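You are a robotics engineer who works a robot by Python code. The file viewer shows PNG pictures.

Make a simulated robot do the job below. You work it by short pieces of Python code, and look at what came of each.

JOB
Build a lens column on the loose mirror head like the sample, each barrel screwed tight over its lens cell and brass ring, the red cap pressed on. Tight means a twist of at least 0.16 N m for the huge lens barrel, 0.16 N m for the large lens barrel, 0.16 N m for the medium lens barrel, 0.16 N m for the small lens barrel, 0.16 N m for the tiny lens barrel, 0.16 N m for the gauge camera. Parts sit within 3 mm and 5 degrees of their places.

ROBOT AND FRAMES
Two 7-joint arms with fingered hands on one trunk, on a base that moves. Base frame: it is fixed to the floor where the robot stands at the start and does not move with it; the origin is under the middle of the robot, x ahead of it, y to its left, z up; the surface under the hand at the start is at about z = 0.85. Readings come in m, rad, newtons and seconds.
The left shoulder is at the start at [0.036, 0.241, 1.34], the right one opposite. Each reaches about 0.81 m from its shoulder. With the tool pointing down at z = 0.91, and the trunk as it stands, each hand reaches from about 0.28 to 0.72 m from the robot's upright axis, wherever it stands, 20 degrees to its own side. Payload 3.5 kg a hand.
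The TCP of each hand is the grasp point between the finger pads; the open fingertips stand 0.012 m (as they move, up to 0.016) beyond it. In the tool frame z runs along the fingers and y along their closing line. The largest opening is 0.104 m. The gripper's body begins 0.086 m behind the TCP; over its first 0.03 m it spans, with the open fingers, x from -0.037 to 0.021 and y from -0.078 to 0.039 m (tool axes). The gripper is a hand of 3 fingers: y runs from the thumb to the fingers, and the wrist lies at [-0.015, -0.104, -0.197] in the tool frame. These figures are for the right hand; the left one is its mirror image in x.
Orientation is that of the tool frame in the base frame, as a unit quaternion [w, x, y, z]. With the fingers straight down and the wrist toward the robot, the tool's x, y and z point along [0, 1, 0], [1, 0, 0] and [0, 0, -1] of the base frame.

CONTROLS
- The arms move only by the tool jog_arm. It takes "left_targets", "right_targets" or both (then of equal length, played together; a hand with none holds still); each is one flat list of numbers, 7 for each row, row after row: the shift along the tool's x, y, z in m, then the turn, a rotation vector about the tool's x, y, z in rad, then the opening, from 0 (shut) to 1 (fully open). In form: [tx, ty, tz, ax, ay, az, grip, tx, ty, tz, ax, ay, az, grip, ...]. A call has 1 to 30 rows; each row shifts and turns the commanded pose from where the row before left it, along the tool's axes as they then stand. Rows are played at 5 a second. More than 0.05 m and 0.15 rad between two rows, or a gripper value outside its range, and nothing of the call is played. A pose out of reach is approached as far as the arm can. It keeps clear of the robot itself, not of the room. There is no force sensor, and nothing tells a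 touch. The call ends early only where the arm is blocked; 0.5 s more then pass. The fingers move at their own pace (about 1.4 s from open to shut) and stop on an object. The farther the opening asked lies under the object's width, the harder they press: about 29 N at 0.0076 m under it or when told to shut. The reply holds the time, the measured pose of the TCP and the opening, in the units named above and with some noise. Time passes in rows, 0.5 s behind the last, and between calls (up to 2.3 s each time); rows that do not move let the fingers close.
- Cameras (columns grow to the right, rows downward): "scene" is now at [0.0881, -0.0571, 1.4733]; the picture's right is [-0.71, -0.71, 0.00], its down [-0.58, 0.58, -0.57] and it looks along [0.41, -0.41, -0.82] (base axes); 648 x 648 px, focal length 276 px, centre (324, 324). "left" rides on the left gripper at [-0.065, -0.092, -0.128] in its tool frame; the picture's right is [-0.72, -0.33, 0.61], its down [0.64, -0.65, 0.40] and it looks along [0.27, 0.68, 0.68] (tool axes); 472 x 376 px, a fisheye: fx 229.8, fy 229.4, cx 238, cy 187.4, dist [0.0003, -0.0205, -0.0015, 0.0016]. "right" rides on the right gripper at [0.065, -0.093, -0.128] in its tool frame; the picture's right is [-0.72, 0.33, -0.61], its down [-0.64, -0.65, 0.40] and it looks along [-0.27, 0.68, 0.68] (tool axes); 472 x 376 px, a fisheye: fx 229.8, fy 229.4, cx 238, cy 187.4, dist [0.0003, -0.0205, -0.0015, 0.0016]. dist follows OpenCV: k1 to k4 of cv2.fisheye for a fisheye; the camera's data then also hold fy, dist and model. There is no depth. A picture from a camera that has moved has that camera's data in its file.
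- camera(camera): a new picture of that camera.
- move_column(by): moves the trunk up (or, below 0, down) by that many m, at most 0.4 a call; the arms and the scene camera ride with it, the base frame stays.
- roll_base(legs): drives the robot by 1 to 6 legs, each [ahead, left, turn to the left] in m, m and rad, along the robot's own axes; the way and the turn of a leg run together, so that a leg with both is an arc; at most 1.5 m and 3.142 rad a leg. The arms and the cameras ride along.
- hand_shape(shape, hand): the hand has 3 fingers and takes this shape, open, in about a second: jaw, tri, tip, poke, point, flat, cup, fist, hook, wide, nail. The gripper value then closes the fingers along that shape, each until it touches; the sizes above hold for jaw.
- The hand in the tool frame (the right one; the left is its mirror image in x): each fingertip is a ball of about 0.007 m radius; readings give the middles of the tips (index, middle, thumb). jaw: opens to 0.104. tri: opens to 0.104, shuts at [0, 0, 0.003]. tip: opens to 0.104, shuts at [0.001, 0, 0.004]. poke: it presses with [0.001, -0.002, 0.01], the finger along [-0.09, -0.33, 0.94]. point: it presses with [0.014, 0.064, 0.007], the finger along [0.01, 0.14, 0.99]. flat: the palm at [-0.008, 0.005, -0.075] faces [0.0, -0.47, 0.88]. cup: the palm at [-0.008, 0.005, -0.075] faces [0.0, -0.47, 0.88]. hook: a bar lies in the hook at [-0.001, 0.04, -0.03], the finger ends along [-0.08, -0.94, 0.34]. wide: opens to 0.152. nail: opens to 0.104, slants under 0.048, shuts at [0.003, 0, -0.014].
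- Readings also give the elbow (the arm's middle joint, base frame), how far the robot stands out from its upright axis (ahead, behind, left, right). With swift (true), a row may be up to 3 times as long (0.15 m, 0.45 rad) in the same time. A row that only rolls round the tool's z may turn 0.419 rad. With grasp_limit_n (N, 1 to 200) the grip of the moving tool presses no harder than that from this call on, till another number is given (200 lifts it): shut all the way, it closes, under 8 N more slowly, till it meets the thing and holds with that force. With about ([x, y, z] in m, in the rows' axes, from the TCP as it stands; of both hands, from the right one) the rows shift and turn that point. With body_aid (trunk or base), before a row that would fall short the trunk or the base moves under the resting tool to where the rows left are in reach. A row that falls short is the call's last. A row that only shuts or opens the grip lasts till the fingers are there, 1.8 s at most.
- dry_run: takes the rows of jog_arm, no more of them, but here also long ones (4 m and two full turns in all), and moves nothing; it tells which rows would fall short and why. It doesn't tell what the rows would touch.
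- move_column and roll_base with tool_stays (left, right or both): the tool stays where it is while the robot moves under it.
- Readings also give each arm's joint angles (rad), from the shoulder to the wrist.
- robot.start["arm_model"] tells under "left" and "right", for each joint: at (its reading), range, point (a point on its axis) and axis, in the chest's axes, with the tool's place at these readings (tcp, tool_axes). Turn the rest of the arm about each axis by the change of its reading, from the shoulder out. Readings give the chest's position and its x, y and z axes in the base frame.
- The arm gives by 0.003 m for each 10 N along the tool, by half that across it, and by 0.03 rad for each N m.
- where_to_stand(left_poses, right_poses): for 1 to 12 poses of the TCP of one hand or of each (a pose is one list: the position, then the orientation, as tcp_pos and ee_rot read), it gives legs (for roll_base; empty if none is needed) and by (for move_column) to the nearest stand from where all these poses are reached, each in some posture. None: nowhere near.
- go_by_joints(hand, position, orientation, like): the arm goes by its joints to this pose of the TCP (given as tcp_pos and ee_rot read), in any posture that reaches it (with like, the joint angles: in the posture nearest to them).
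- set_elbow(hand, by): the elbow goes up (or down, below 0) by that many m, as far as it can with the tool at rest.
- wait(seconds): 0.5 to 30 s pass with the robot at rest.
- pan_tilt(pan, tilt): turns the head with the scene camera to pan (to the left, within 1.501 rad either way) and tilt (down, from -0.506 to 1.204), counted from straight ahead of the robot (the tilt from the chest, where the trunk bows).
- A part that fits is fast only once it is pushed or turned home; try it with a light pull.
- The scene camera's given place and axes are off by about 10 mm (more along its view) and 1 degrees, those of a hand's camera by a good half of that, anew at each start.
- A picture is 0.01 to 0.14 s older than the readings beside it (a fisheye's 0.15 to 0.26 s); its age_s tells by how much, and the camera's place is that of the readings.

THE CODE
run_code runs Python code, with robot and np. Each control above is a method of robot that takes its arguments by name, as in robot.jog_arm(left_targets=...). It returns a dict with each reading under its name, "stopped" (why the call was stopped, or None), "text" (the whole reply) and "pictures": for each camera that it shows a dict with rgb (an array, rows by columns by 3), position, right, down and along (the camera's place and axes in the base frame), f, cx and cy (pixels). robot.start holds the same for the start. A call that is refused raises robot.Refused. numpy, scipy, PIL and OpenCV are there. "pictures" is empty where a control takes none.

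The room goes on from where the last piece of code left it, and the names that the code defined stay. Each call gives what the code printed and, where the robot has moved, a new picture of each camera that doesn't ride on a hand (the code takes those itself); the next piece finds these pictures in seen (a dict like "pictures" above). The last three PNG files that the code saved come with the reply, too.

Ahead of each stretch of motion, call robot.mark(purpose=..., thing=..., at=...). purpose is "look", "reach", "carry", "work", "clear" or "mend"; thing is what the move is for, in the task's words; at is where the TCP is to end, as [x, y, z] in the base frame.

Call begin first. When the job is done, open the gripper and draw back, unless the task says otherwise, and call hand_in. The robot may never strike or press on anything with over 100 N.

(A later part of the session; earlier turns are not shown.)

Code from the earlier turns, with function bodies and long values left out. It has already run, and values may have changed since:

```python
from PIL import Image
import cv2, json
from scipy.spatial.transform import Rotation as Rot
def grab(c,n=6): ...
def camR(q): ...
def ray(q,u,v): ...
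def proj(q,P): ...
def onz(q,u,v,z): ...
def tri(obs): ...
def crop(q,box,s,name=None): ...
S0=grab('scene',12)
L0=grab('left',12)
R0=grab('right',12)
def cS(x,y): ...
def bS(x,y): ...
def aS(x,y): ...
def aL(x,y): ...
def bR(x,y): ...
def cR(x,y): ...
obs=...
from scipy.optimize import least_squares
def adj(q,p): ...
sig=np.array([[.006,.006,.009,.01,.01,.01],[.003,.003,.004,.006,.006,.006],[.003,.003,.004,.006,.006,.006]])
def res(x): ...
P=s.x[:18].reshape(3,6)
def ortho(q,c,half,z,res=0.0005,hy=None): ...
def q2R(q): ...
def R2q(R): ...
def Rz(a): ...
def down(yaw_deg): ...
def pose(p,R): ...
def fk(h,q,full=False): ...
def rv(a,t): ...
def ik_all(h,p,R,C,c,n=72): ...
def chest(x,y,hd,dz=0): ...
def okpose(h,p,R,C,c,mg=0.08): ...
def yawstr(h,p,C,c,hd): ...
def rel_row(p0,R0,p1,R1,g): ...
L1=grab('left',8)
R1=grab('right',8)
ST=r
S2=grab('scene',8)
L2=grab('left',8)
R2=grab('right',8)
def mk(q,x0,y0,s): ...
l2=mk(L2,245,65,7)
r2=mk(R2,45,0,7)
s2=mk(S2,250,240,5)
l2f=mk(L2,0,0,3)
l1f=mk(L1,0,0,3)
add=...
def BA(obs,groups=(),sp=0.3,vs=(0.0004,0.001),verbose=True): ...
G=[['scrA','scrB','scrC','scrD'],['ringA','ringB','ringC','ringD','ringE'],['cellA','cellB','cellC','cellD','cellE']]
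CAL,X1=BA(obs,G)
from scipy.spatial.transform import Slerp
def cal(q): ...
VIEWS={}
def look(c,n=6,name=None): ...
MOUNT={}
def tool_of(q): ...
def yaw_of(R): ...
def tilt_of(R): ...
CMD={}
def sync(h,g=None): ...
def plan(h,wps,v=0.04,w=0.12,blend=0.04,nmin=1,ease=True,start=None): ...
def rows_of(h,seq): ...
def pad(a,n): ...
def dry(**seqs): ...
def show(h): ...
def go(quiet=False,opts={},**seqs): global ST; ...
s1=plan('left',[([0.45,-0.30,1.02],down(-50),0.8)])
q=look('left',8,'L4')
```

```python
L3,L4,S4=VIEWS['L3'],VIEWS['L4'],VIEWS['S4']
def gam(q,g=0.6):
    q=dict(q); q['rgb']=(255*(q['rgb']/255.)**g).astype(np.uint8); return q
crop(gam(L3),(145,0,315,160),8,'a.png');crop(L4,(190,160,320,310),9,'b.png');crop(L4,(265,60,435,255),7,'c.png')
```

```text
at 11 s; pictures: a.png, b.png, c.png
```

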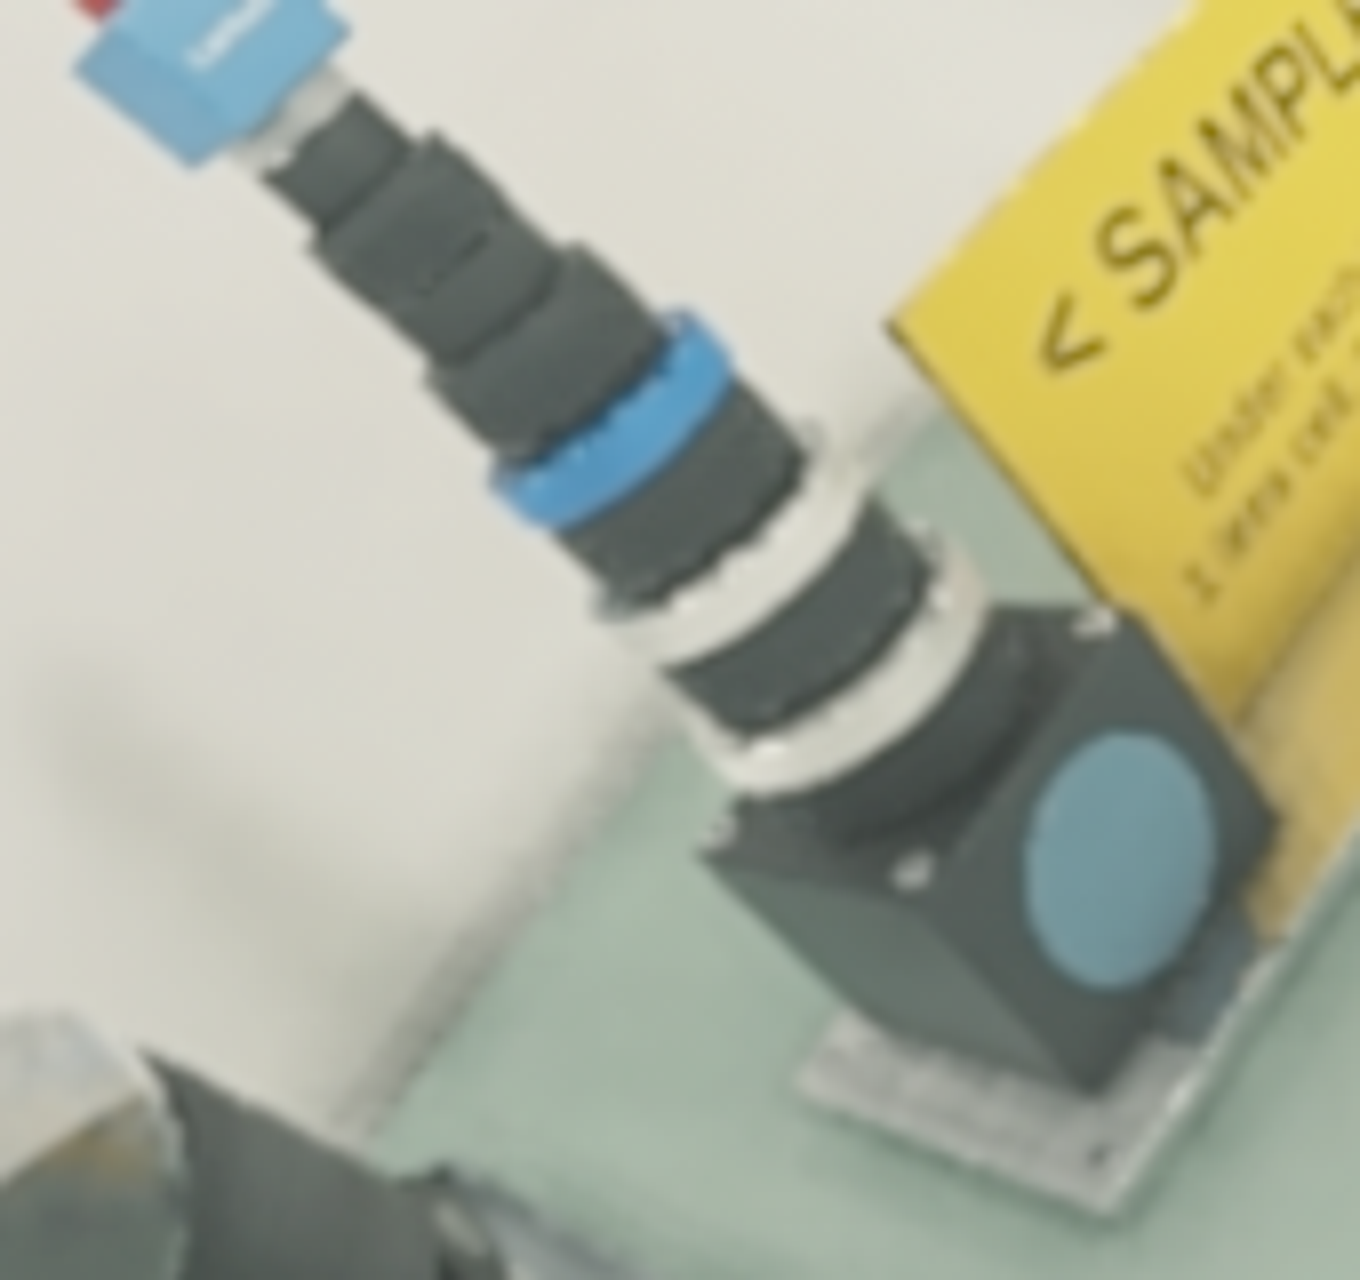

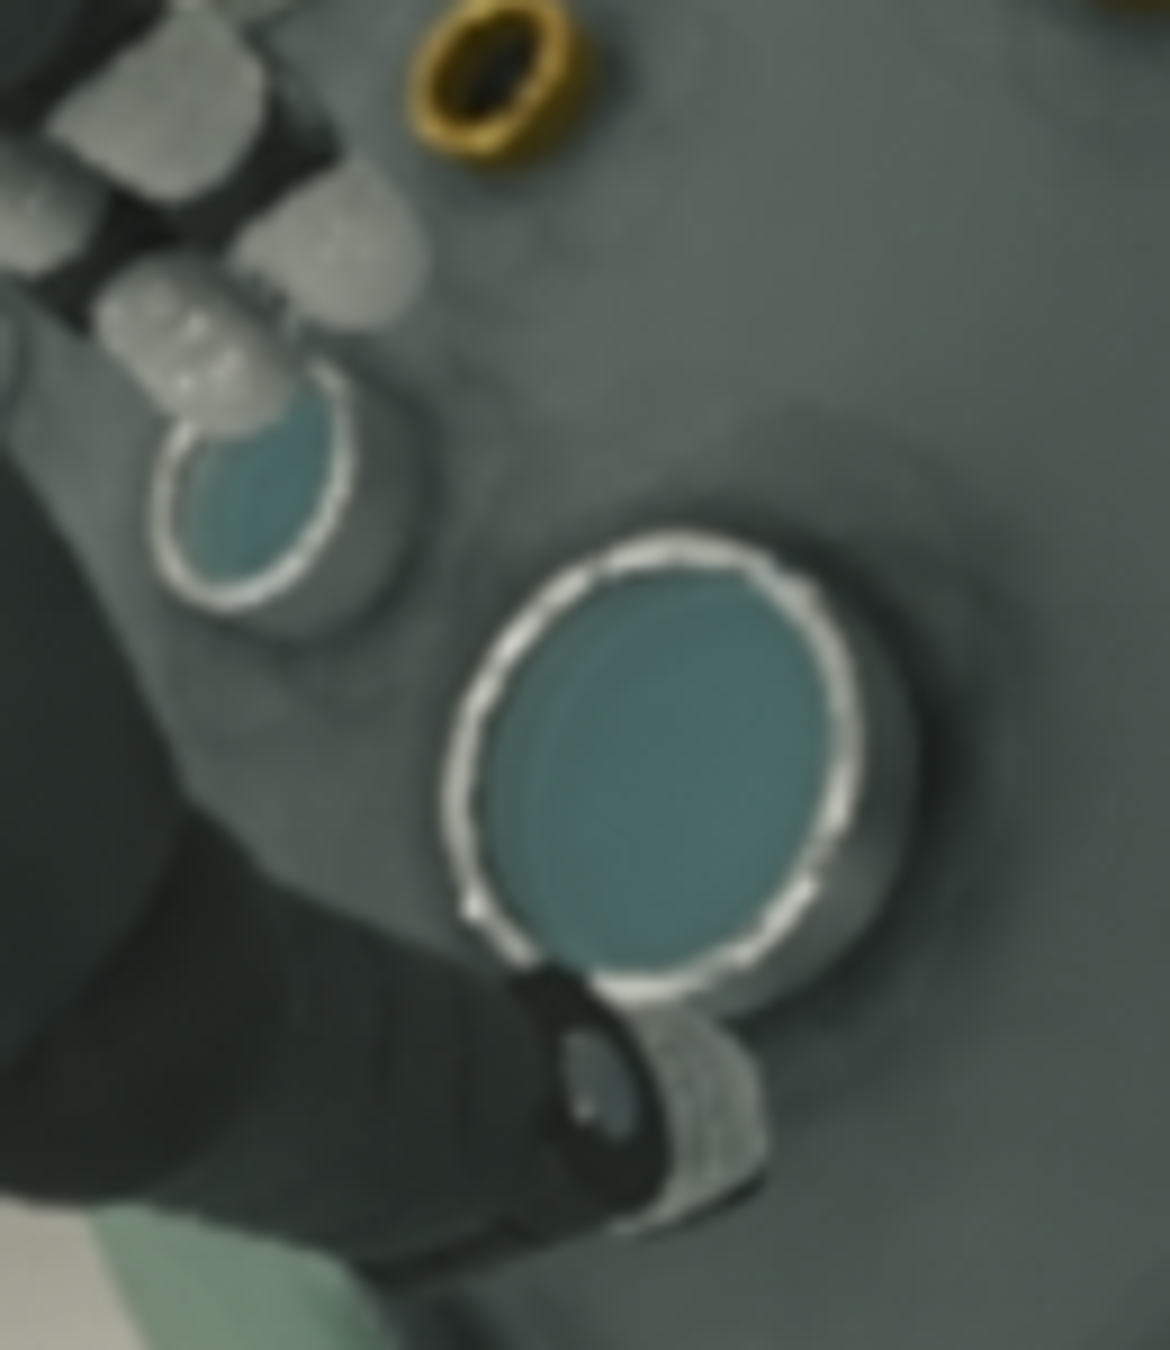

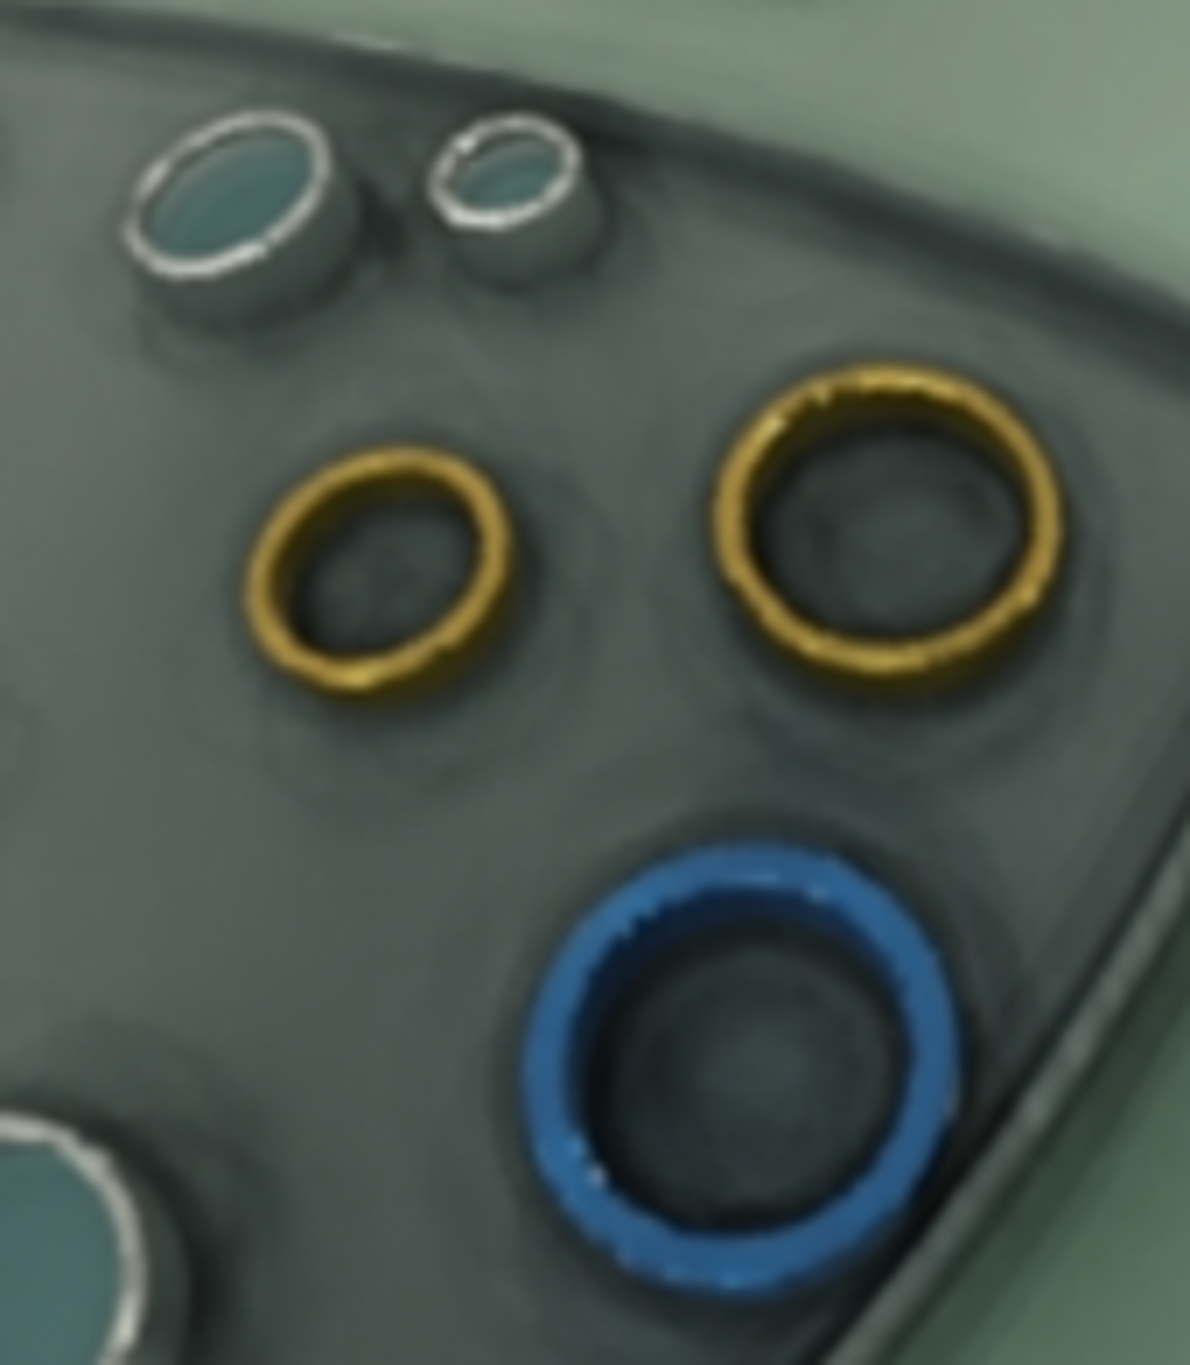

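```python
from scipy.ndimage import map_coordinates, gaussian_filter1d
def rays(q,uv):
    uv=np.asarray(uv,float)
    if q.get('model')=='fisheye':
        x=(uv[:,0]-q['cx'])/q['f']; y=(uv[:,1]-q['cy'])/q['fy']; td=np.hypot(x,y); k=q['dist']; th=td
        for _ in range(8): th=td/(1+k[0]*th**2+k[1]*th**4+k[2]*th**6+k[3]*th**8)
        s=np.sin(th)/np.maximum(td,1e-9); d=np.c_[s*x,s*y,np.cos(th)]
    else:
        d=np.c_[(uv[:,0]-q['cx'])/q['f'],(uv[:,1]-q['cy'])/q['f'],np.ones(len(uv))]; d/=np.linalg.norm(d,axis=1)[:,None]
    return d   # camera frame
def chan(q,kind):
    a=q['rgb'].astype(float)
    return {'grey':a.mean(2),'brass':a[...,0]*0.7+a[...,1]*0.3,'blue':a[...,2],'red':a[...,0]-a[...,1]}[kind]
def circ(c,r,n=72,R=None):
    t=np.linspace(0,2*np.pi,n,endpoint=False); o=np.c_[np.cos(t),np.sin(t),0*t]
    if R is not None: o=o@R.T
    return np.asarray(c)+r*o
def ridge(q,c,r,kind='grey',win=0.004,n=72,thr=12,R=None,mode='ridge',qc=None):
    qc=qc or cal(q); I=chan(q,kind); o=circ([0,0,0],1,n,R); rs=np.linspace(max(r-win*1.6,0.0003),r+win*1.6,65)
    Pts=np.asarray(c)+o[:,None,:]*rs[None,:,None]; uv=proj(qc,Pts)
    prof=map_coordinates(I,[uv[...,1]-.5,uv[...,0]-.5],order=3,mode='nearest'); out=[]
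    H,W=I.shape
    for i in range(n):
        if uv[i].min()<2 or uv[i,:,0].max()>W-2 or uv[i,:,1].max()>H-2: continue
        p=prof[i]; m=np.abs(rs-r)<=win
        if mode=='ridge':
            j=np.flatnonzero(m)[np.argmax(p[m])]
            if j<2 or j>62: continue
            lo=max(p[:j].min(),p[j:].min())
            if p[j]-lo<thr: continue
            hv=(p[j]+lo)/2; a=j;b=j
            while a>0 and p[a]>hv: a-=1
            while b<64 and p[b]>hv: b+=1
            xa=a+(hv-p[a])/(p[a+1]-p[a]+1e-9); xb=b-(hv-p[b])/(p[b-1]-p[b]+1e-9); x=(xa+xb)/2
        else:
            step=np.linalg.norm(uv[i,1]-uv[i,0]); g=gaussian_filter1d(p,max(0.5/step,0.5),order=1)/step*(1 if mode=='up' else -1)
            j=np.flatnonzero(m)[np.argmax(g[m])]
            if g[j]<thr or j<1 or j>63 or g[j]<g[j-1] or g[j]<g[j+1]: continue
            x=j+0.5*(g[j-1]-g[j+1])/(g[j-1]-2*g[j]+g[j+1]-1e-9)
        out.append([np.interp(x,np.arange(65),uv[i,:,0]),np.interp(x,np.arange(65),uv[i,:,1])])
    return np.array(out).reshape(-1,2)
def cres(qc,d,c,r,nrm=np.array([0,0,1.])):
    """image-space distance (px) of rays d (camera frame) from a circle"""
    D=d@camR(qc).T; o=qc['position']; t=((c-o)@nrm)/(D@nrm); Pn=o+D*t[:,None]-c; rr=np.linalg.norm(Pn,axis=1); e=Pn/rr[:,None]
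    tg=np.cross(nrm,e); m=np.cross(D,tg); m/=np.linalg.norm(m,axis=1)[:,None]
    return (rr-r)*np.abs((m*e).sum(1))/t*qc['f']
def fit1(q,c,r,kind='grey',win=0.003,free='xyr',it=3,R=None,qc=None,keep=None,**kw):
    qc=qc or cal(q); x=np.r_[c,r].astype(float); ix=['xyzr'.index(k) for k in free]; nrm=np.array([0,0,1.]) if R is None else R[:,2]
    for k in range(it):
        uv=ridge(q,x[:3],x[3],kind,win,R=R,qc=qc,**kw)
        if keep is not None and len(uv): uv=uv[keep(uv)]
        if len(uv)<10: return x,uv,9
        d=rays(q,uv)
        def f(y):
            z=x.copy();z[ix]=y; return cres(qc,d,z[:3],z[3],nrm)
        s=least_squares(f,x[ix],loss='cauchy',f_scale=0.35,x_scale=1e-3); x[ix]=s.x
    ok=np.abs(s.fun)<0.7
    return x,uv[ok],float(np.sqrt(np.mean(s.fun[ok]**2))) if ok.any() else 9
def tile(q,c,half,S=300,circles=(),pts=(),qc=None,g=0.75):
    qc=qc or cal(q); u=proj(qc,c); hp=half/np.linalg.norm(np.asarray(c)-qc['position'])*qc['f']; s=S/(2*hp)
    M=np.array([[s,0,S/2-(u[0]-.5)*s-.5],[0,s,S/2-(u[1]-.5)*s-.5]]); im=cv2.warpAffine(gam(q,g)['rgb'],M,(S,S),flags=cv2.INTER_CUBIC)
    T=lambda uv:((np.asarray(uv)-u)*s+S/2-.5)
    cols=[(255,0,0),(0,255,0),(255,0,255),(0,255,255),(255,255,0),(255,128,0)]
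    for i,Pc in enumerate(circles):
        for p in T(proj(qc,Pc)): cv2.circle(im,tuple(np.round(p*16).astype(int)),14,cols[i%6],-1,cv2.LINE_AA,4)
    for p in (T(pts) if len(pts) else []): cv2.circle(im,tuple(np.round(p*16).astype(int)),20,(0,0,255),-1,cv2.LINE_AA,4)
    return im
def sheet(ims,nc,name):
    ims=list(ims)+[np.zeros_like(ims[0])]*(-len(ims)%nc)
    Image.fromarray(np.vstack([np.hstack(ims[i:i+nc]) for i in range(0,len(ims),nc)])).save(name)
RAD={'cellA':.0225,'cellB':.0187,'cellC':.015,'cellD':.011,'cellE':.007,'ringA':.026,'ringB':.022,'ringC':.018,'ringD':.0145,'ringE':.0105,'blue':.023,'white1':.031,'white2':.027,'neck':.026,'barA':.022,'barB':.018,'barC':.014,'barD':.0105}
kind=lambda k:'brass' if k.startswith('ring') else 'blue' if k=='blue' else 'grey'
VIEWS.update(L0=L0,L1=L1,L2=L2,R0=R0,R2=R2,S0=S0,S2=S2)
todo={'L4':['cellA','cellB','cellC','cellD','ringA','ringB','ringC','ringE','blue','white1'],'L3':['cellA','cellD','ringB','ringC','neck','barC'],
'L0':['cellA','cellB','cellC','cellD','ringA','ringB','ringC','ringD','ringE','blue','white1','neck'],'L2':['cellA','ringB','ringC','blue','barA','barB','barC','barD','white2'],
'L1':['cellA','ringB','ringC','blue','barA','barB','barC','barD','white2'],'R0':['cellA','cellB','ringA','ringB','ringC','blue','neck','barA','barB','barD'],'R2':['barA','barB','barC','barD'],
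'S0':['cellA','cellB','ringA','ringB','ringC','blue','neck','barA','barB','barC','barD'],'S4':['cellB','ringA','ringB','ringC','blue','neck','barA','barB','barC','barD']}
CO={};ims=[]
for v,ks in todo.items():
    for k in ks:
        x,uv,e=fit1(VIEWS[v],X1[k],RAD[k],kind(k),0.005,'xy',it=4); CO[v,k]=uv
        ims.append(tile(VIEWS[v],x[:3],RAD[k]+0.012,150,pts=uv)); cv2.putText(ims[-1],v+k,(2,12),0,0.45,(255,255,0),1)
sheet(ims,10,'a.png')
```

```text
at 11 s; pictures: a.png
```

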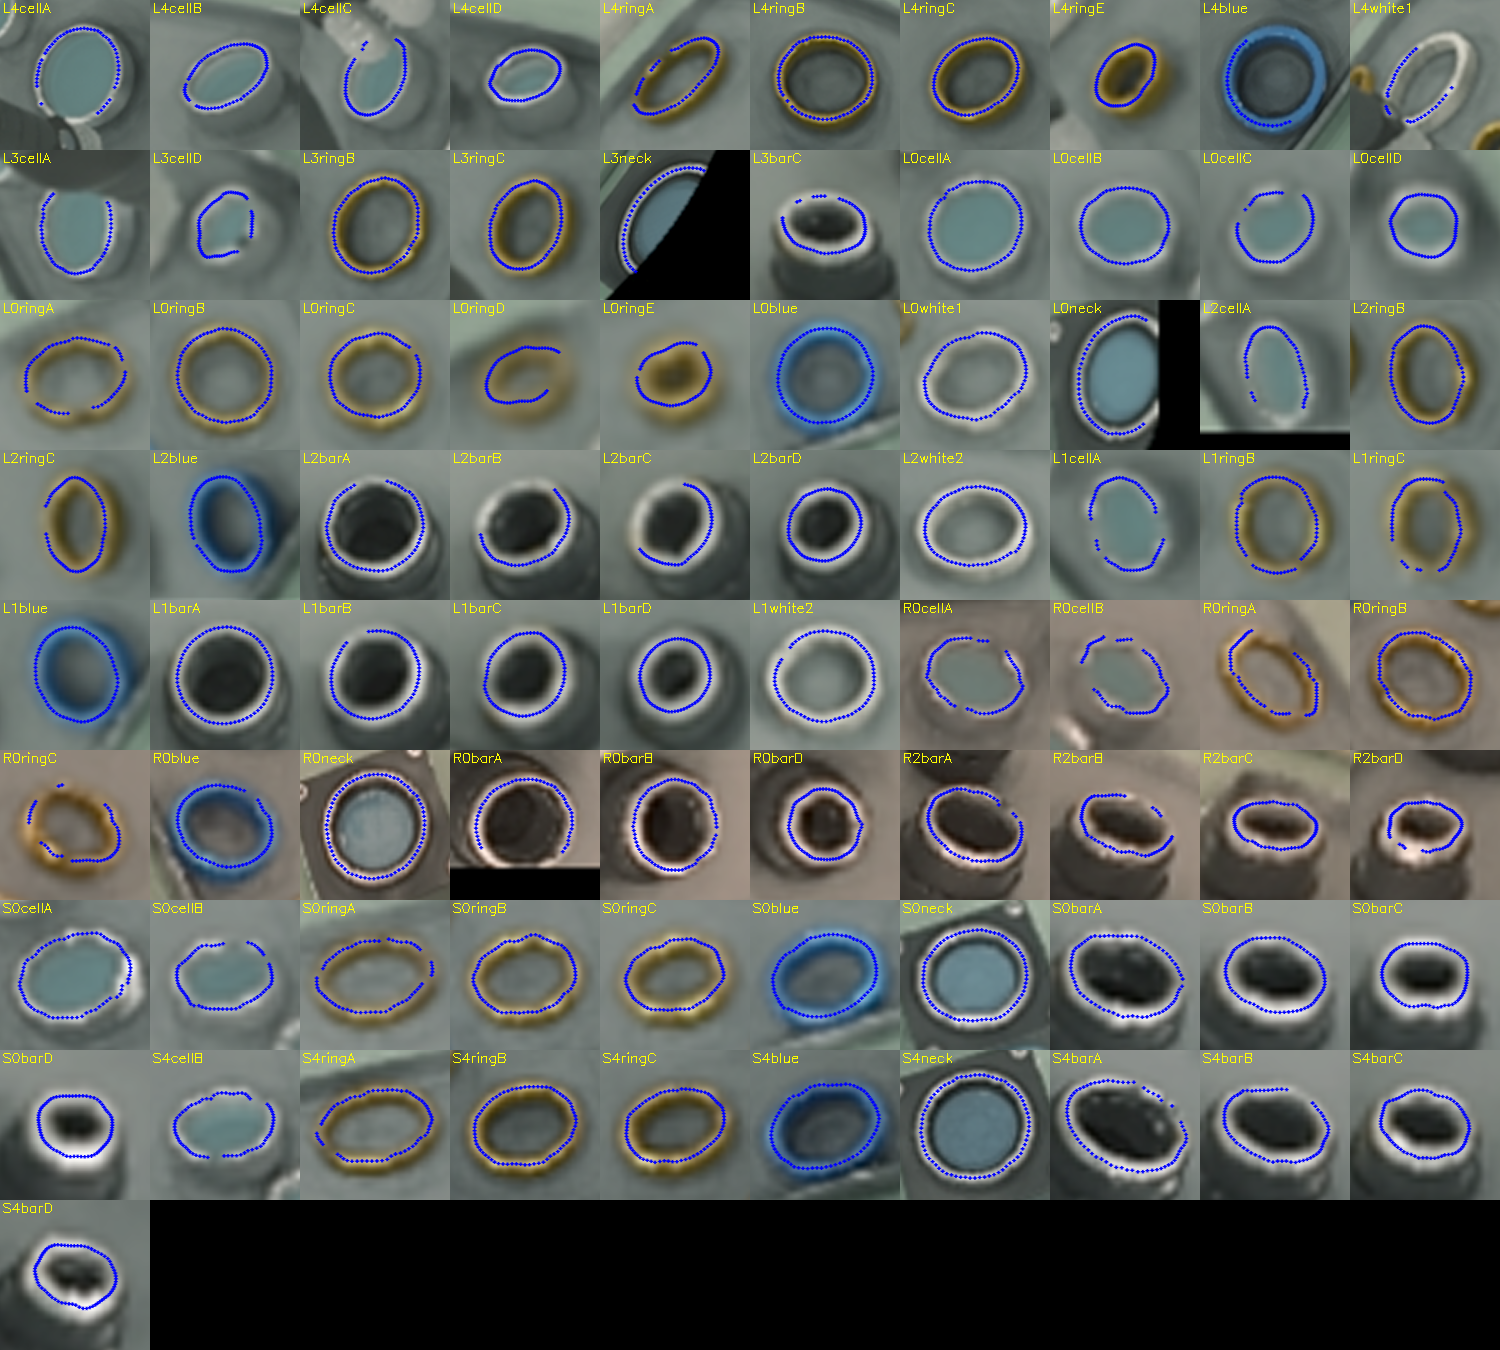

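```python
l3=mk(L3,0,0,3); l3a=mk(L3,145,0,8)
PO={k:list(obs[k]) for k in ['scrA','scrB','scrC','scrD','hole','sampscr','sampscr2','cap','cam','barE','cellE']}
PO['scrB'].append(l3(1321,832));PO['scrA'].append(l3(1168,1040));PO['sampscr'].append(l3a(911,870));PO['sampscr2'].append(l3a(1098,621))
CIR={k:np.r_[X1[k],RAD[k]] for k in RAD}; PT={k:X1[k].copy() for k in PO}
def BA2(CO,PO,groups,vs=(0.00015,0.0003),verbose=True):
    global CAL
    ck=sorted({k for _,k in CO}); pk=list(PO); views=[]
    for q in [VIEWS[v] for v,_ in CO]+[o[0] for k in pk for o in PO[k]]:
        if not any(q is v for v in views): views.append(q)
    vi={id(v):i for i,v in enumerate(views)}; names=['scene','left','right']; nv=len(views)
    CD=[(vi[id(VIEWS[v])],ck.index(k),rays(VIEWS[v],uv[::2]),0.22*np.sqrt(len(uv[::2])/2)*(1.6 if k[:3] in('whi','bar','blu') else 1)) for (v,k),uv in CO.items() if len(uv)>14]
    n0=18+6*nv;n1=n0+4*len(ck)
    def res(x):
        Pm=x[:18].reshape(3,6);V=x[18:n0].reshape(-1,6);Cc=x[n0:n1].reshape(-1,4);X=x[n1:].reshape(-1,3)
        cs=[adj(q,Pm[names.index(q['cam'])]+vv) for q,vv in zip(views,V)]
        for c in cs: c['_R']=np.stack([c['right'],c['down'],c['along']],1)
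        r=[(Pm/sig).ravel(),(V/np.repeat(vs,3)).ravel()]
        for i,j,d,s in CD: r.append(cres(cs[i],d,Cc[j,:3],Cc[j,3])/s)
        for j,k in enumerate(pk):
            for q,u,v in PO[k]: r.append((proj(cs[vi[id(q)]],X[j])-[u,v])/(0.25 if k.startswith('scr') else 0.5))
        for g in groups:
            z=np.array([Cc[ck.index(k),2] if k in ck else X[pk.index(k),2] for k in g if k in ck or k in pk])
            if len(z): r.append((z-z.mean())/0.0002)
        return np.concatenate(r)
    s=least_squares(res,np.r_[np.concatenate([CAL[n] for n in names]),np.zeros(6*nv),np.concatenate([CIR[k] for k in ck]),np.concatenate([PT[k] for k in pk])],loss='soft_l1',x_scale=1e-3,max_nfev=12)
    sd=np.sqrt(np.diag(np.linalg.inv(s.jac.T@s.jac)))
    CAL=dict(zip(names,s.x[:18].reshape(3,6))); CIR.update(zip(ck,s.x[n0:n1].reshape(-1,4))); PT.update(zip(pk,s.x[n1:].reshape(-1,3)))
    if verbose:
        print('cost',s.cost,len(s.fun));print(np.round(s.x[:18].reshape(3,6),4));print(np.round(sd[:18].reshape(3,6),4))
        for j,k in enumerate(ck): print(k,np.round(CIR[k],4),np.round(sd[n0+4*j:][:4]*1000,1))
        for j,k in enumerate(pk): print(k,np.round(PT[k],4))
def camR(q):
    if '_R' in q: return q['_R']
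    M=np.stack([q['right'],q['down'],q['along']],1); U,_,Vt=np.linalg.svd(M); return U@Vt
def adj(q,p):
    q2=dict(q); R=camR(q); R2=R@Rot.from_rotvec(p[3:6]).as_matrix()
    q2['position']=q['position']+R@p[:3]; q2['right'],q2['down'],q2['along']=R2.T; q2['_R']=R2; return q2
for v in VIEWS.values(): v['_R']=camR(v)
import time;t0=time.time()
for bad in [('L4','white1'),('L4','blue'),('L0','ringD')]: CO.pop(bad)
PO['ringD']=obs['ringD'];PT['ringD']=X1['ringD']
BA2(CO,PO,G);print(time.time()-t0)
```

```text
cost 103.67968882294201 2795
[[-0.0006 -0.0017 -0.0081 -0.0096  0.0038 -0.003 ]
 [ 0.0004 -0.0006 -0.0003  0.     -0.0079 -0.0067]
 [ 0.0059  0.0007  0.0005 -0.0014  0.0129 -0.0066]]
[[0.001  0.0021 0.0021 0.0018 0.0014 0.0016]
 [0.0016 0.0014 0.0019 0.0013 0.0016 0.0014]
 [0.0021 0.0014 0.0018 0.0017 0.0024 0.0016]]
barA [ 0.2113 -0.6201  0.8991  0.0225] [1.1 1.2 2.8 0.2]
barB [ 0.3074 -0.6421  0.8988  0.0187] [1.2 1.4 2.8 0.3]
barC [ 0.3777 -0.5608  0.8981  0.0149] [1.1 1.2 2.7 0.3]
barD [ 0.2721 -0.5281  0.8994  0.011 ] [1.  1.1 2.8 0.2]
blue [ 0.5594 -0.2251  0.873   0.0228] [1.3 1.1 2.9 0.3]
cellA [ 0.6413 -0.1709  0.8753  0.0226] [1.3 1.1 2.8 0.1]
cellB [ 0.6765 -0.3576  0.8752  0.0188] [1.4 1.3 2.8 0.2]
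cellC [ 0.7119 -0.1835  0.8752  0.0151] [1.4 1.3 2.8 0.2]
cellD [ 0.6229 -0.3572  0.8752  0.0111] [1.3 1.3 2.8 0.2]
neck [ 0.3313 -0.2337  0.9316  0.0259] [0.7 0.8 2.7 0.1]
ringA [ 0.7966 -0.3846  0.8696  0.0259] [1.7 1.5 2.8 0.3]
ringB [ 0.5565 -0.2997  0.8696  0.0221] [1.1 1.1 2.8 0.1]
ringC [ 0.6284 -0.2844  0.8697  0.0183] [1.2 1.2 2.8 0.1]
ringE [ 0.7097 -0.2434  0.8696  0.0109] [1.4 1.3 2.8 0.2]
white1 [ 0.7823 -0.2762  0.8742  0.0302] [11861531.3  4698831.6 13469814.3   886848.6]
white2 [ 0.1948 -0.7557  0.8713  0.0266] [1.4 5.3 6.4 0.6]
scrA [ 0.3749 -0.2165  0.9276]
scrB [ 0.3486 -0.2769  0.9277]
scrC [ 0.2881 -0.2508  0.9276]
scrD [ 0.3145 -0.1903  0.9277]
hole [ 0.9548 -0.2201  0.8588]
sampscr [ 0.5908 -0.4635  0.9376]
sampscr2 [ 0.5667 -0.5252  0.936 ]
cap [ 0.2822 -0.7262  0.8733]
cam [ 0.2591 -0.7952  0.9081]
barE [ 0.3136 -0.8488  0.8963]
cellE [ 0.7954 -0.1836  0.8752]
ringD [ 0.8652 -0.2722  0.8696]
15.60724949836731
at 11 s; pictures: none, as the robot has not moved
```

```python
def prof(q,c,r0,r1,kind='grey',sel=None,qc=None):
    qc=qc or cal(q); rs=np.arange(r0,r1,0.0001); o=circ([0,0,0],1,72)
    if sel is not None: o=o[sel]
    uv=proj(qc,np.asarray(c)+o[:,None,:]*rs[None,:,None]); p=np.median(map_coordinates(chan(q,kind),[uv[...,1]-.5,uv[...,0]-.5],order=3),0)
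    j=np.argmax(p); a=j;b=j; ha=(p[j]+p[:j].min())/2;hb=(p[j]+p[j:].min())/2
    while p[a]>ha:a-=1
    while p[b]>hb:b+=1
    return round(rs[a]*1e3,1),round(rs[b]*1e3,1)
for v,k in [('L4','cellA'),('L4','ringB'),('L4','ringC'),('L4','blue'),('S4','neck'),('R0','neck'),('L2','barA'),('L2','barD'),('L2','white2'),('L0','white1')]:
    print(v,k,prof(VIEWS[v],CIR[k][:3],CIR[k][3]-.007,CIR[k][3]+.007,kind(k)))
def unroll(q,c,r,z0,z1,qc=None,span=70,res=0.0001):
    """side wall facing the camera, rows = height from z1 down"""
    qc=qc or cal(q); a0=np.arctan2(*(qc['position']-c[:3])[1::-1]); A=a0+np.radians(np.linspace(-span,span,240)); Z=np.arange(z1,z0,-res)
    Gd=np.stack([c[0]+r*np.cos(A)[None]+0*Z[:,None],c[1]+r*np.sin(A)[None]+0*Z[:,None],Z[:,None]+0*A[None]],-1)
    uv=proj(qc,Gd).astype(np.float32)-.5; im=cv2.remap(gam(q)['rgb'],uv[...,0],uv[...,1],cv2.INTER_CUBIC)
    for z in np.arange(np.ceil(z0/0.005)*0.005,z1,0.005):
        y=int((z1-z)/res); cv2.line(im,(0,y),(14,y),(255,0,0),1); cv2.putText(im,'%.0f'%(z*1e3),(16,y+4),0,0.4,(255,0,0),1)
    return im
sheet([unroll(L4,CIR[k],CIR[k][3]+d,0.85,0.885) for k,d in [('cellA',.0012),('cellB',.0012),('cellC',.0012),('ringB',.0016),('ringC',.0016),('ringE',.0016)]],6,'a.png')
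def side(q,c,half,z0,z1,res=0.0003,qc=None):
    qc=qc or cal(q); d=np.asarray(c)[:2]-qc['position'][:2]; d/=np.linalg.norm(d); t=np.array([d[1],-d[0],0]); U=np.arange(-half,half,res)+res/2; Z=np.arange(z1,z0,-res)
    Gd=np.array([c[0],c[1],0])+U[None,:,None]*t+Z[:,None,None]*np.array([0,0,1.]); uv=proj(qc,Gd).astype(np.float32)-.5; im=cv2.remap(gam(q)['rgb'],uv[...,0],uv[...,1],cv2.INTER_CUBIC)
    for z in np.arange(np.ceil(z0/0.01)*0.01,z1,0.01):
        y=int((z1-z)/res); cv2.line(im,(0,y),(14,y),(255,0,0),1); cv2.putText(im,'%.0f'%(z*1e3),(16,y+4),0,0.4,(255,0,0),1)
    for u in np.arange(-0.04,0.041,0.01): x=int((u+half)/res); cv2.line(im,(x,0),(x,8),(255,0,0),1); cv2.line(im,(x,len(Z)-8),(x,len(Z)),(255,0,0),1)
    return im
m=(PT['sampscr']+PT['sampscr2'])/2; d=PT['sampscr2']-PT['sampscr']; SAMP=m+np.array([-d[1],d[0],0])/2; print(SAMP)
sheet([side(q,SAMP,0.06,0.86,1.2) for q in [L3,S4,S0]],3,'b.png')
im=crop(L4,(180,140,320,320),7); im=np.array(im); p,R=tool_of(L4); qc=cal(L4)
for t in L4['tips']:
    X=p+R@t; u=(proj(qc,X)-[180,140])*7; cv2.circle(im,tuple(u.astype(int)),int(0.007/np.linalg.norm(X-qc['position'])*230*7),(255,0,0),1)
Image.fromarray(im).save('c.png')
```

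```text
L4 cellA (np.float64(20.4), np.float64(24.0))
L4 ringB (np.float64(19.4), np.float64(21.1))
L4 ringC (np.float64(15.5), np.float64(20.0))
L4 blue (np.float64(19.6), np.float64(24.8))
S4 neck (np.float64(23.8), np.float64(28.0))
R0 neck (np.float64(24.1), np.float64(27.7))
L2 barA (np.float64(19.7), np.float64(25.4))
L2 barD (np.float64(8.5), np.float64(13.3))
L2 white2 (np.float64(23.0), np.float64(30.3))
L0 white1 (np.float64(26.1), np.float64(33.6))
[ 0.60958162 -0.50644188  0.93678005]
at 11 s; pictures: a.png, b.png, c.png
```

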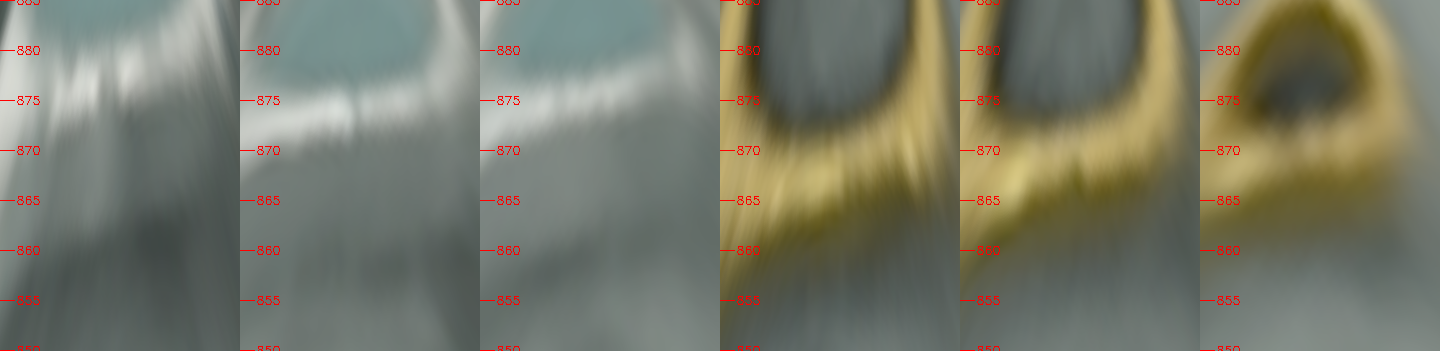

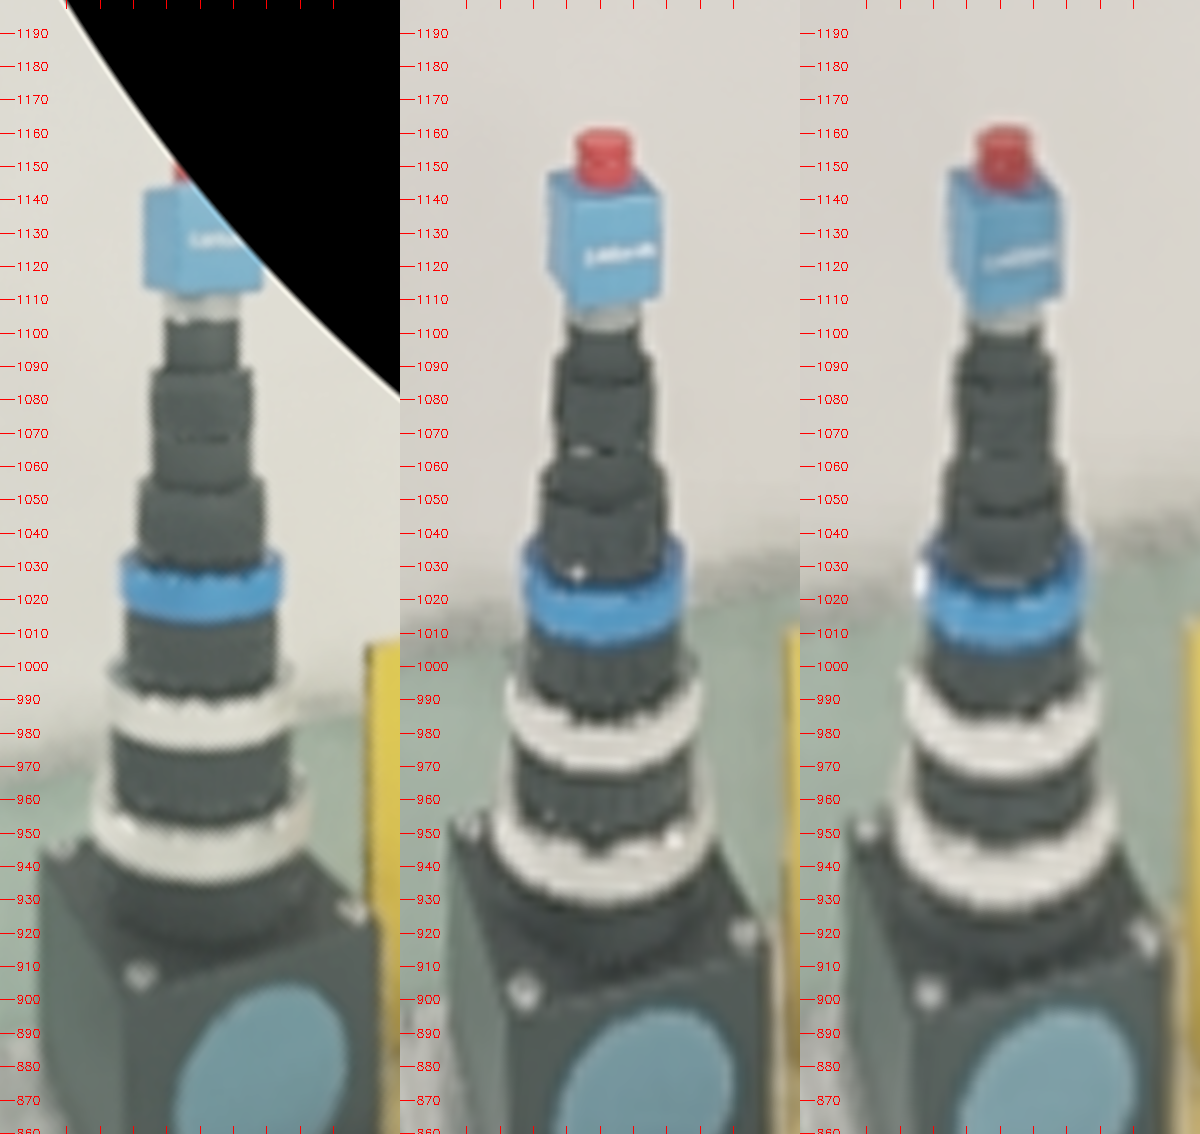

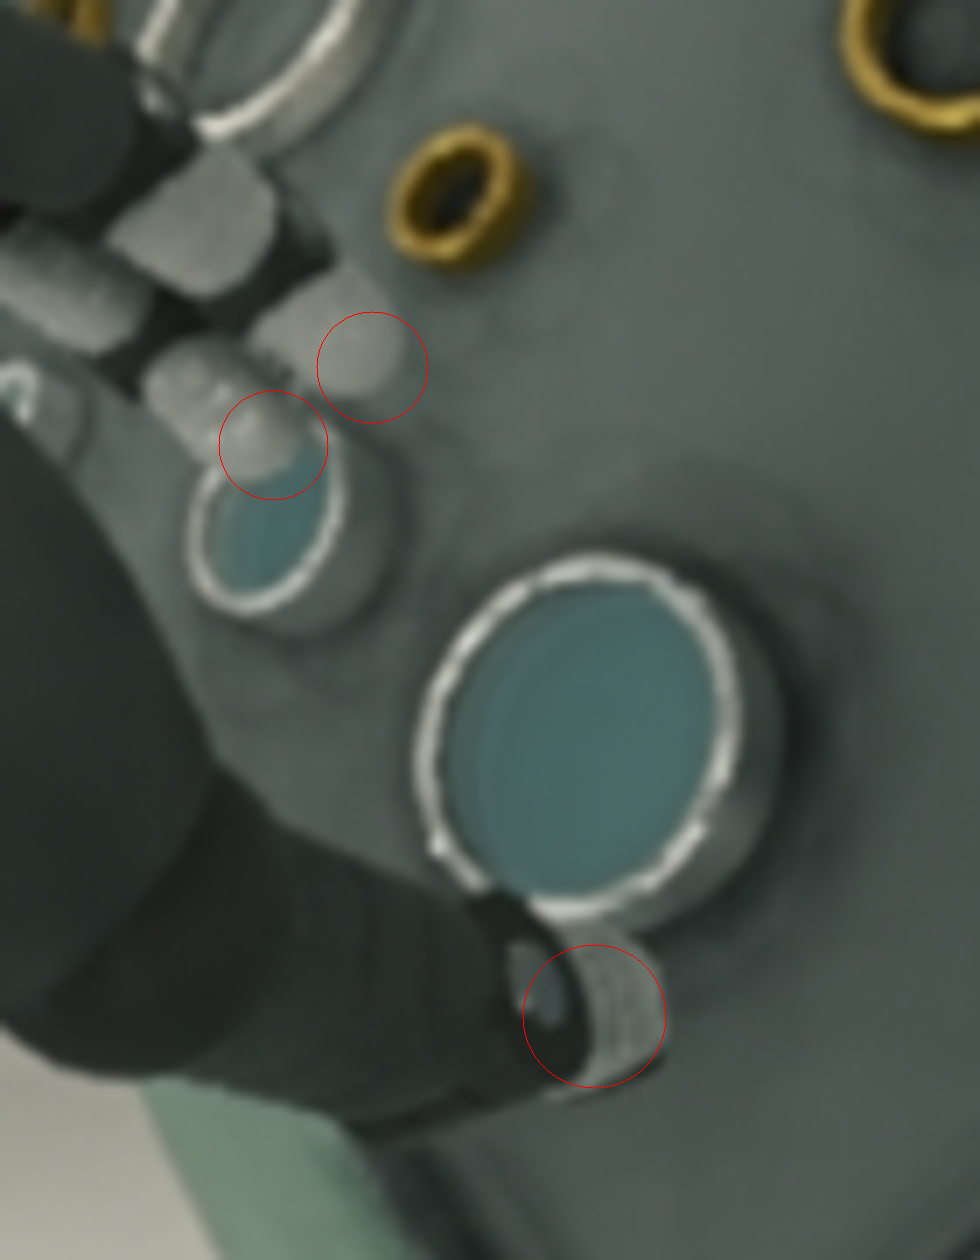

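```python
L4b=look('left',8,'L4b');L4b['_R']=camR(L4b)
print(L4['position'],L4b['position'],np.degrees(Rot.from_matrix(camR(L4).T@camR(L4b)).as_rotvec()),L4['age_s'],L4b['age_s'])
for k in ['cellA','cellB','cellC','cellD','ringA','ringB','ringC','ringE','blue']:
    a=fit1(L4,CIR[k][:3],CIR[k][3],kind(k),0.004,'xy'); b=fit1(L4b,CIR[k][:3],CIR[k][3],kind(k),0.004,'xy'); CO['L4b',k]=b[1]; CO.pop(('L4',k),None)
    print(k,np.round((a[0]-CIR[k])*1e3,1),np.round((b[0]-CIR[k])*1e3,1),len(b[1]),round(b[2],2))
```

```text
[ 0.5237 -0.1721  1.0414] [ 0.5237 -0.1721  1.0414] [0. 0. 0.] 0.209 0.209
cellA [0.1 1.8 0.  0. ] [0.1 1.8 0.  0. ] 65 0.29
cellB [-0.2  3.2  0.   0. ] [-0.2  3.2  0.   0. ] 71 0.16
cellC [-0.7  1.9  0.   0. ] [-0.7  1.9  0.   0. ] 56 0.21
cellD [0.2 3.4 0.  0. ] [0.2 3.4 0.  0. ] 72 0.16
ringA [-1.7  3.7  0.   0. ] [-1.7  3.7  0.   0. ] 66 0.2
ringB [0.8 3.  0.  0. ] [0.8 3.  0.  0. ] 72 0.35
ringC [0.1 2.8 0.  0. ] [0.1 2.8 0.  0. ] 72 0.26
ringE [-0.5  2.4  0.   0. ] [-0.5  2.4  0.   0. ] 72 0.2
blue [1.9 3.1 0.  0. ] [1.2 2.3 0.  0. ] 44 0.33
at 11 s; pictures: none, as the robot has not moved
```

```python
ST=robot.wait(seconds=0.5); show('left')
L4b=look('left',8,'L4b');L4b['_R']=camR(L4b)
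print(L4['position'],L4b['position'],np.degrees(Rot.from_matrix(camR(L4).T@camR(L4b)).as_rotvec()),L4['age_s'],L4b['age_s'])
for k in ['cellA','cellB','cellC','cellD','ringA','ringB','ringC','ringE','blue']:
    b=fit1(L4b,CIR[k][:3],CIR[k][3],kind(k),0.004,'xy'); CO['L4b',k]=b[1]
    print(k,np.round((b[0]-CIR[k])*1e3,1),len(b[1]),round(b[2],2))
```

```text
left t 11.2 cmd [ 0.638 -0.171  0.915] read-cmd [-1.9 -1.1 -1.5] cam-cmd [-2.4 -1.3 -2. ] rot [ 0.06  0.24 -0.32] yaw -35.3 w 0.0733
   tips [[-0.0056, 0.0422, 0.0045], [0.0111, 0.0428, 0.0039], [0.0007, -0.0435, 0.0031]] q [1.189, 1.435, -1.454, 2.225, 0.628, -1.126, 1.398] elb [0.5898, 0.1657, 1.1928]
[ 0.5237 -0.1721  1.0414] [ 0.5235 -0.1723  1.0415] [-0.01586415 -0.07585081 -0.01192368] 0.209 0.188
cellA [-0.5  0.1  0.   0. ] 68 0.19
cellB [-0.3 -0.3  0.   0. ] 72 0.19
cellC [-0.5  0.6  0.   0. ] 56 0.15
cellD [-0.4 -0.2  0.   0. ] 72 0.18
ringA [-0.3 -0.4  0.   0. ] 70 0.19
ringB [-0.7  0.2  0.   0. ] 72 0.19
ringC [-0.6  0.2  0.   0. ] 72 0.15
ringE [-0.6  0.2  0.   0. ] 72 0.14
blue [0.1 0.7 0.  0. ] 70 0.32
at 11 s; pictures: scene
```

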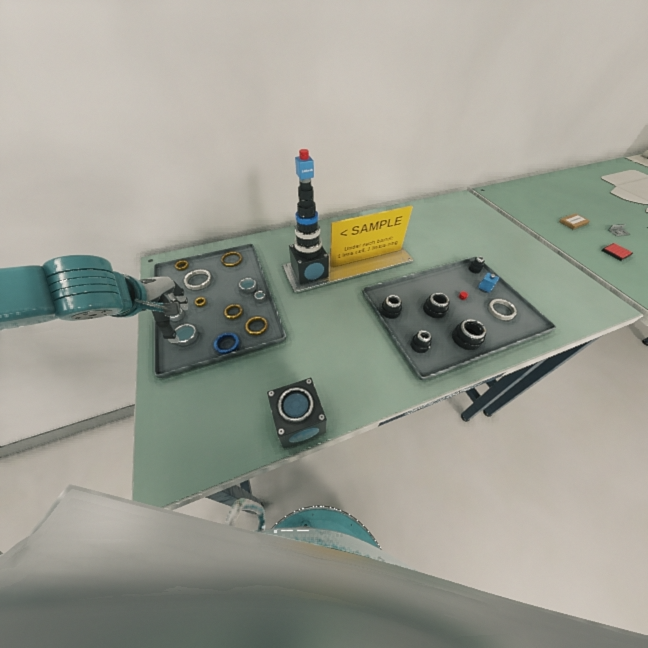

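```python
import inspect
def BA2(CO,PO,groups,vs=(0.00015,0.0003),verbose=True,nfev=15):
    global CAL
    ck=sorted({k for _,k in CO}); pk=list(PO); views=[]
    for q in [VIEWS[v] for v,_ in CO]+[o[0] for k in pk for o in PO[k]]:
        if not any(q is v for v in views): views.append(q)
    vi={id(v):i for i,v in enumerate(views)}; names=['scene','left','right']; nv=len(views)
    VS=np.array([np.repeat((0.003,0.01) if q.get('moving') else vs,3) for q in views])
    CD=[(vi[id(VIEWS[v])],ck.index(k),rays(VIEWS[v],uv[::2]),0.2*np.sqrt(len(uv[::2])/2)*(1.6 if k[:3] in('whi','bar','blu') else 1)) for (v,k),uv in CO.items() if len(uv)>14]
    n0=18+6*nv;n1=n0+4*len(ck); C00=np.array([CIR[k] for k in ck])
    def res(x):
        Pm=x[:18].reshape(3,6);V=x[18:n0].reshape(-1,6);Cc=x[n0:n1].reshape(-1,4);X=x[n1:].reshape(-1,3)
        cs=[adj(q,Pm[names.index(q['cam'])]+vv) for q,vv in zip(views,V)]
        r=[(Pm/sig).ravel(),(V/VS).ravel(),((Cc-C00)/0.02).ravel()]
        for i,j,d,s in CD: r.append(cres(cs[i],d,Cc[j,:3],Cc[j,3])/s)
        for j,k in enumerate(pk):
            for q,u,v in PO[k]: r.append((proj(cs[vi[id(q)]],X[j])-[u,v])/(0.25 if 'scr' in k else 0.5))
        for g in groups:
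            z=np.array([Cc[ck.index(k),2] if k in ck else X[pk.index(k),2] for k in g if k in ck or k in pk])
            if len(z): r.append((z-z.mean())/0.0002)
        return np.concatenate(r)
    s=least_squares(res,np.r_[np.concatenate([CAL[n] for n in names]),np.zeros(6*nv),C00.ravel(),np.concatenate([PT[k] for k in pk])],x_scale=1e-3,max_nfev=nfev)
    sd=np.sqrt(np.diag(np.linalg.inv(s.jac.T@s.jac)))
    CAL=dict(zip(names,s.x[:18].reshape(3,6))); CIR.update(zip(ck,s.x[n0:n1].reshape(-1,4))); PT.update(zip(pk,s.x[n1:].reshape(-1,3)))
    if verbose:
        print('cost',s.cost,len(s.fun));print(np.round(s.x[:18].reshape(3,6),4));print(np.round(sd[:18].reshape(3,6),4))
        print('view devs',np.round(np.abs(s.x[18:n0].reshape(-1,6)/VS).max(1),1))
        for j,k in enumerate(ck): print(k,np.round(CIR[k],4),np.round(sd[n0+4*j:][:4]*1000,1))
        for j,k in enumerate(pk): print(k,np.round(PT[k],4))
L3['moving']=True;L1['moving']=True
BA2(CO,PO,G)
sheet([unroll(L4b,CIR[k],CIR[k][3]+d,0.85,0.885) for k,d in [('cellA',.0012),('cellB',.0012),('cellC',.0012),('ringB',.0016),('ringC',.0016),('ringE',.0016)]],6,'a.png')
for v,k in [('L4b','cellA'),('L4b','ringB'),('L4b','ringC'),('L4b','blue')]:
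    print(v,k,prof(VIEWS[v],CIR[k][:3],CIR[k][3]-.007,CIR[k][3]+.007,kind(k)))
```

```text
cost 75.8469641133116 2909
[[-0.0012 -0.0016 -0.0051 -0.0093  0.004  -0.0041]
 [ 0.0003 -0.0012  0.0039 -0.0025 -0.0039 -0.0088]
 [ 0.0069  0.001   0.0036 -0.0015  0.0115 -0.0082]]
[[0.001  0.0017 0.0017 0.0017 0.0012 0.0012]
 [0.0013 0.0012 0.0015 0.0008 0.0014 0.0012]
 [0.0016 0.0013 0.0015 0.0015 0.0019 0.0013]]
view devs [0.3 0.6 0.9 0.5 0.2 0.2 0.4 0.1 1.2 0.4]
barA [ 0.2135 -0.6234  0.895   0.0226] [0.8 1.1 2.3 0.2]
barB [ 0.31   -0.6453  0.8947  0.0188] [0.9 1.3 2.3 0.3]
barC [ 0.38   -0.563   0.895   0.0149] [0.8 1.1 2.2 0.2]
barD [ 0.2744 -0.5306  0.8954  0.011 ] [0.8 1.  2.3 0.2]
blue [ 0.5622 -0.2261  0.8693  0.0228] [0.7 0.9 2.2 0.2]
cellA [ 0.6431 -0.1717  0.8726  0.0225] [0.7 1.  2.1 0.1]
cellB [ 0.6786 -0.3586  0.8725  0.0188] [0.8 1.1 2.1 0.2]
cellC [ 0.7135 -0.1838  0.8725  0.0149] [0.9 1.  2.1 0.2]
cellD [ 0.6251 -0.3585  0.8725  0.0111] [0.8 1.1 2.1 0.2]
neck [ 0.3332 -0.2349  0.9287  0.026 ] [0.5 0.7 2.2 0.1]
ringA [ 0.7988 -0.3854  0.8668  0.0258] [1.  1.2 2.1 0.2]
ringB [ 0.5585 -0.301   0.8669  0.0221] [0.6 1.  2.1 0.1]
ringC [ 0.6305 -0.2855  0.8669  0.0184] [0.7 1.  2.1 0.1]
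ringE [ 0.7113 -0.2441  0.8668  0.0108] [0.8 1.1 2.1 0.2]
white1 [ 0.782  -0.2758  0.8738  0.03  ] [12.8  5.3 14.6  1.2]
white2 [ 0.197  -0.7583  0.8686  0.0267] [1.1 5.  5.7 0.6]
scrA [ 0.3769 -0.2175  0.9244]
scrB [ 0.3504 -0.2783  0.9245]
scrC [ 0.29   -0.2521  0.9245]
scrD [ 0.3163 -0.1914  0.9245]
hole [ 0.9613 -0.2205  0.8526]
sampscr [ 0.5941 -0.4655  0.934 ]
sampscr2 [ 0.57   -0.5276  0.9324]
cap [ 0.2849 -0.7303  0.8688]
cam [ 0.2618 -0.7997  0.9038]
barE [ 0.3167 -0.8537  0.8916]
cellE [ 0.7972 -0.1842  0.8725]
ringD [ 0.8672 -0.273   0.8668]
L4b cellA (np.float64(21.1), np.float64(24.2))
L4b ringB (np.float64(20.3), np.float64(23.8))
L4b ringC (np.float64(16.3), np.float64(20.1))
L4b blue (np.float64(20.0), np.float64(25.4))
at 11 s; pictures: a.png
```

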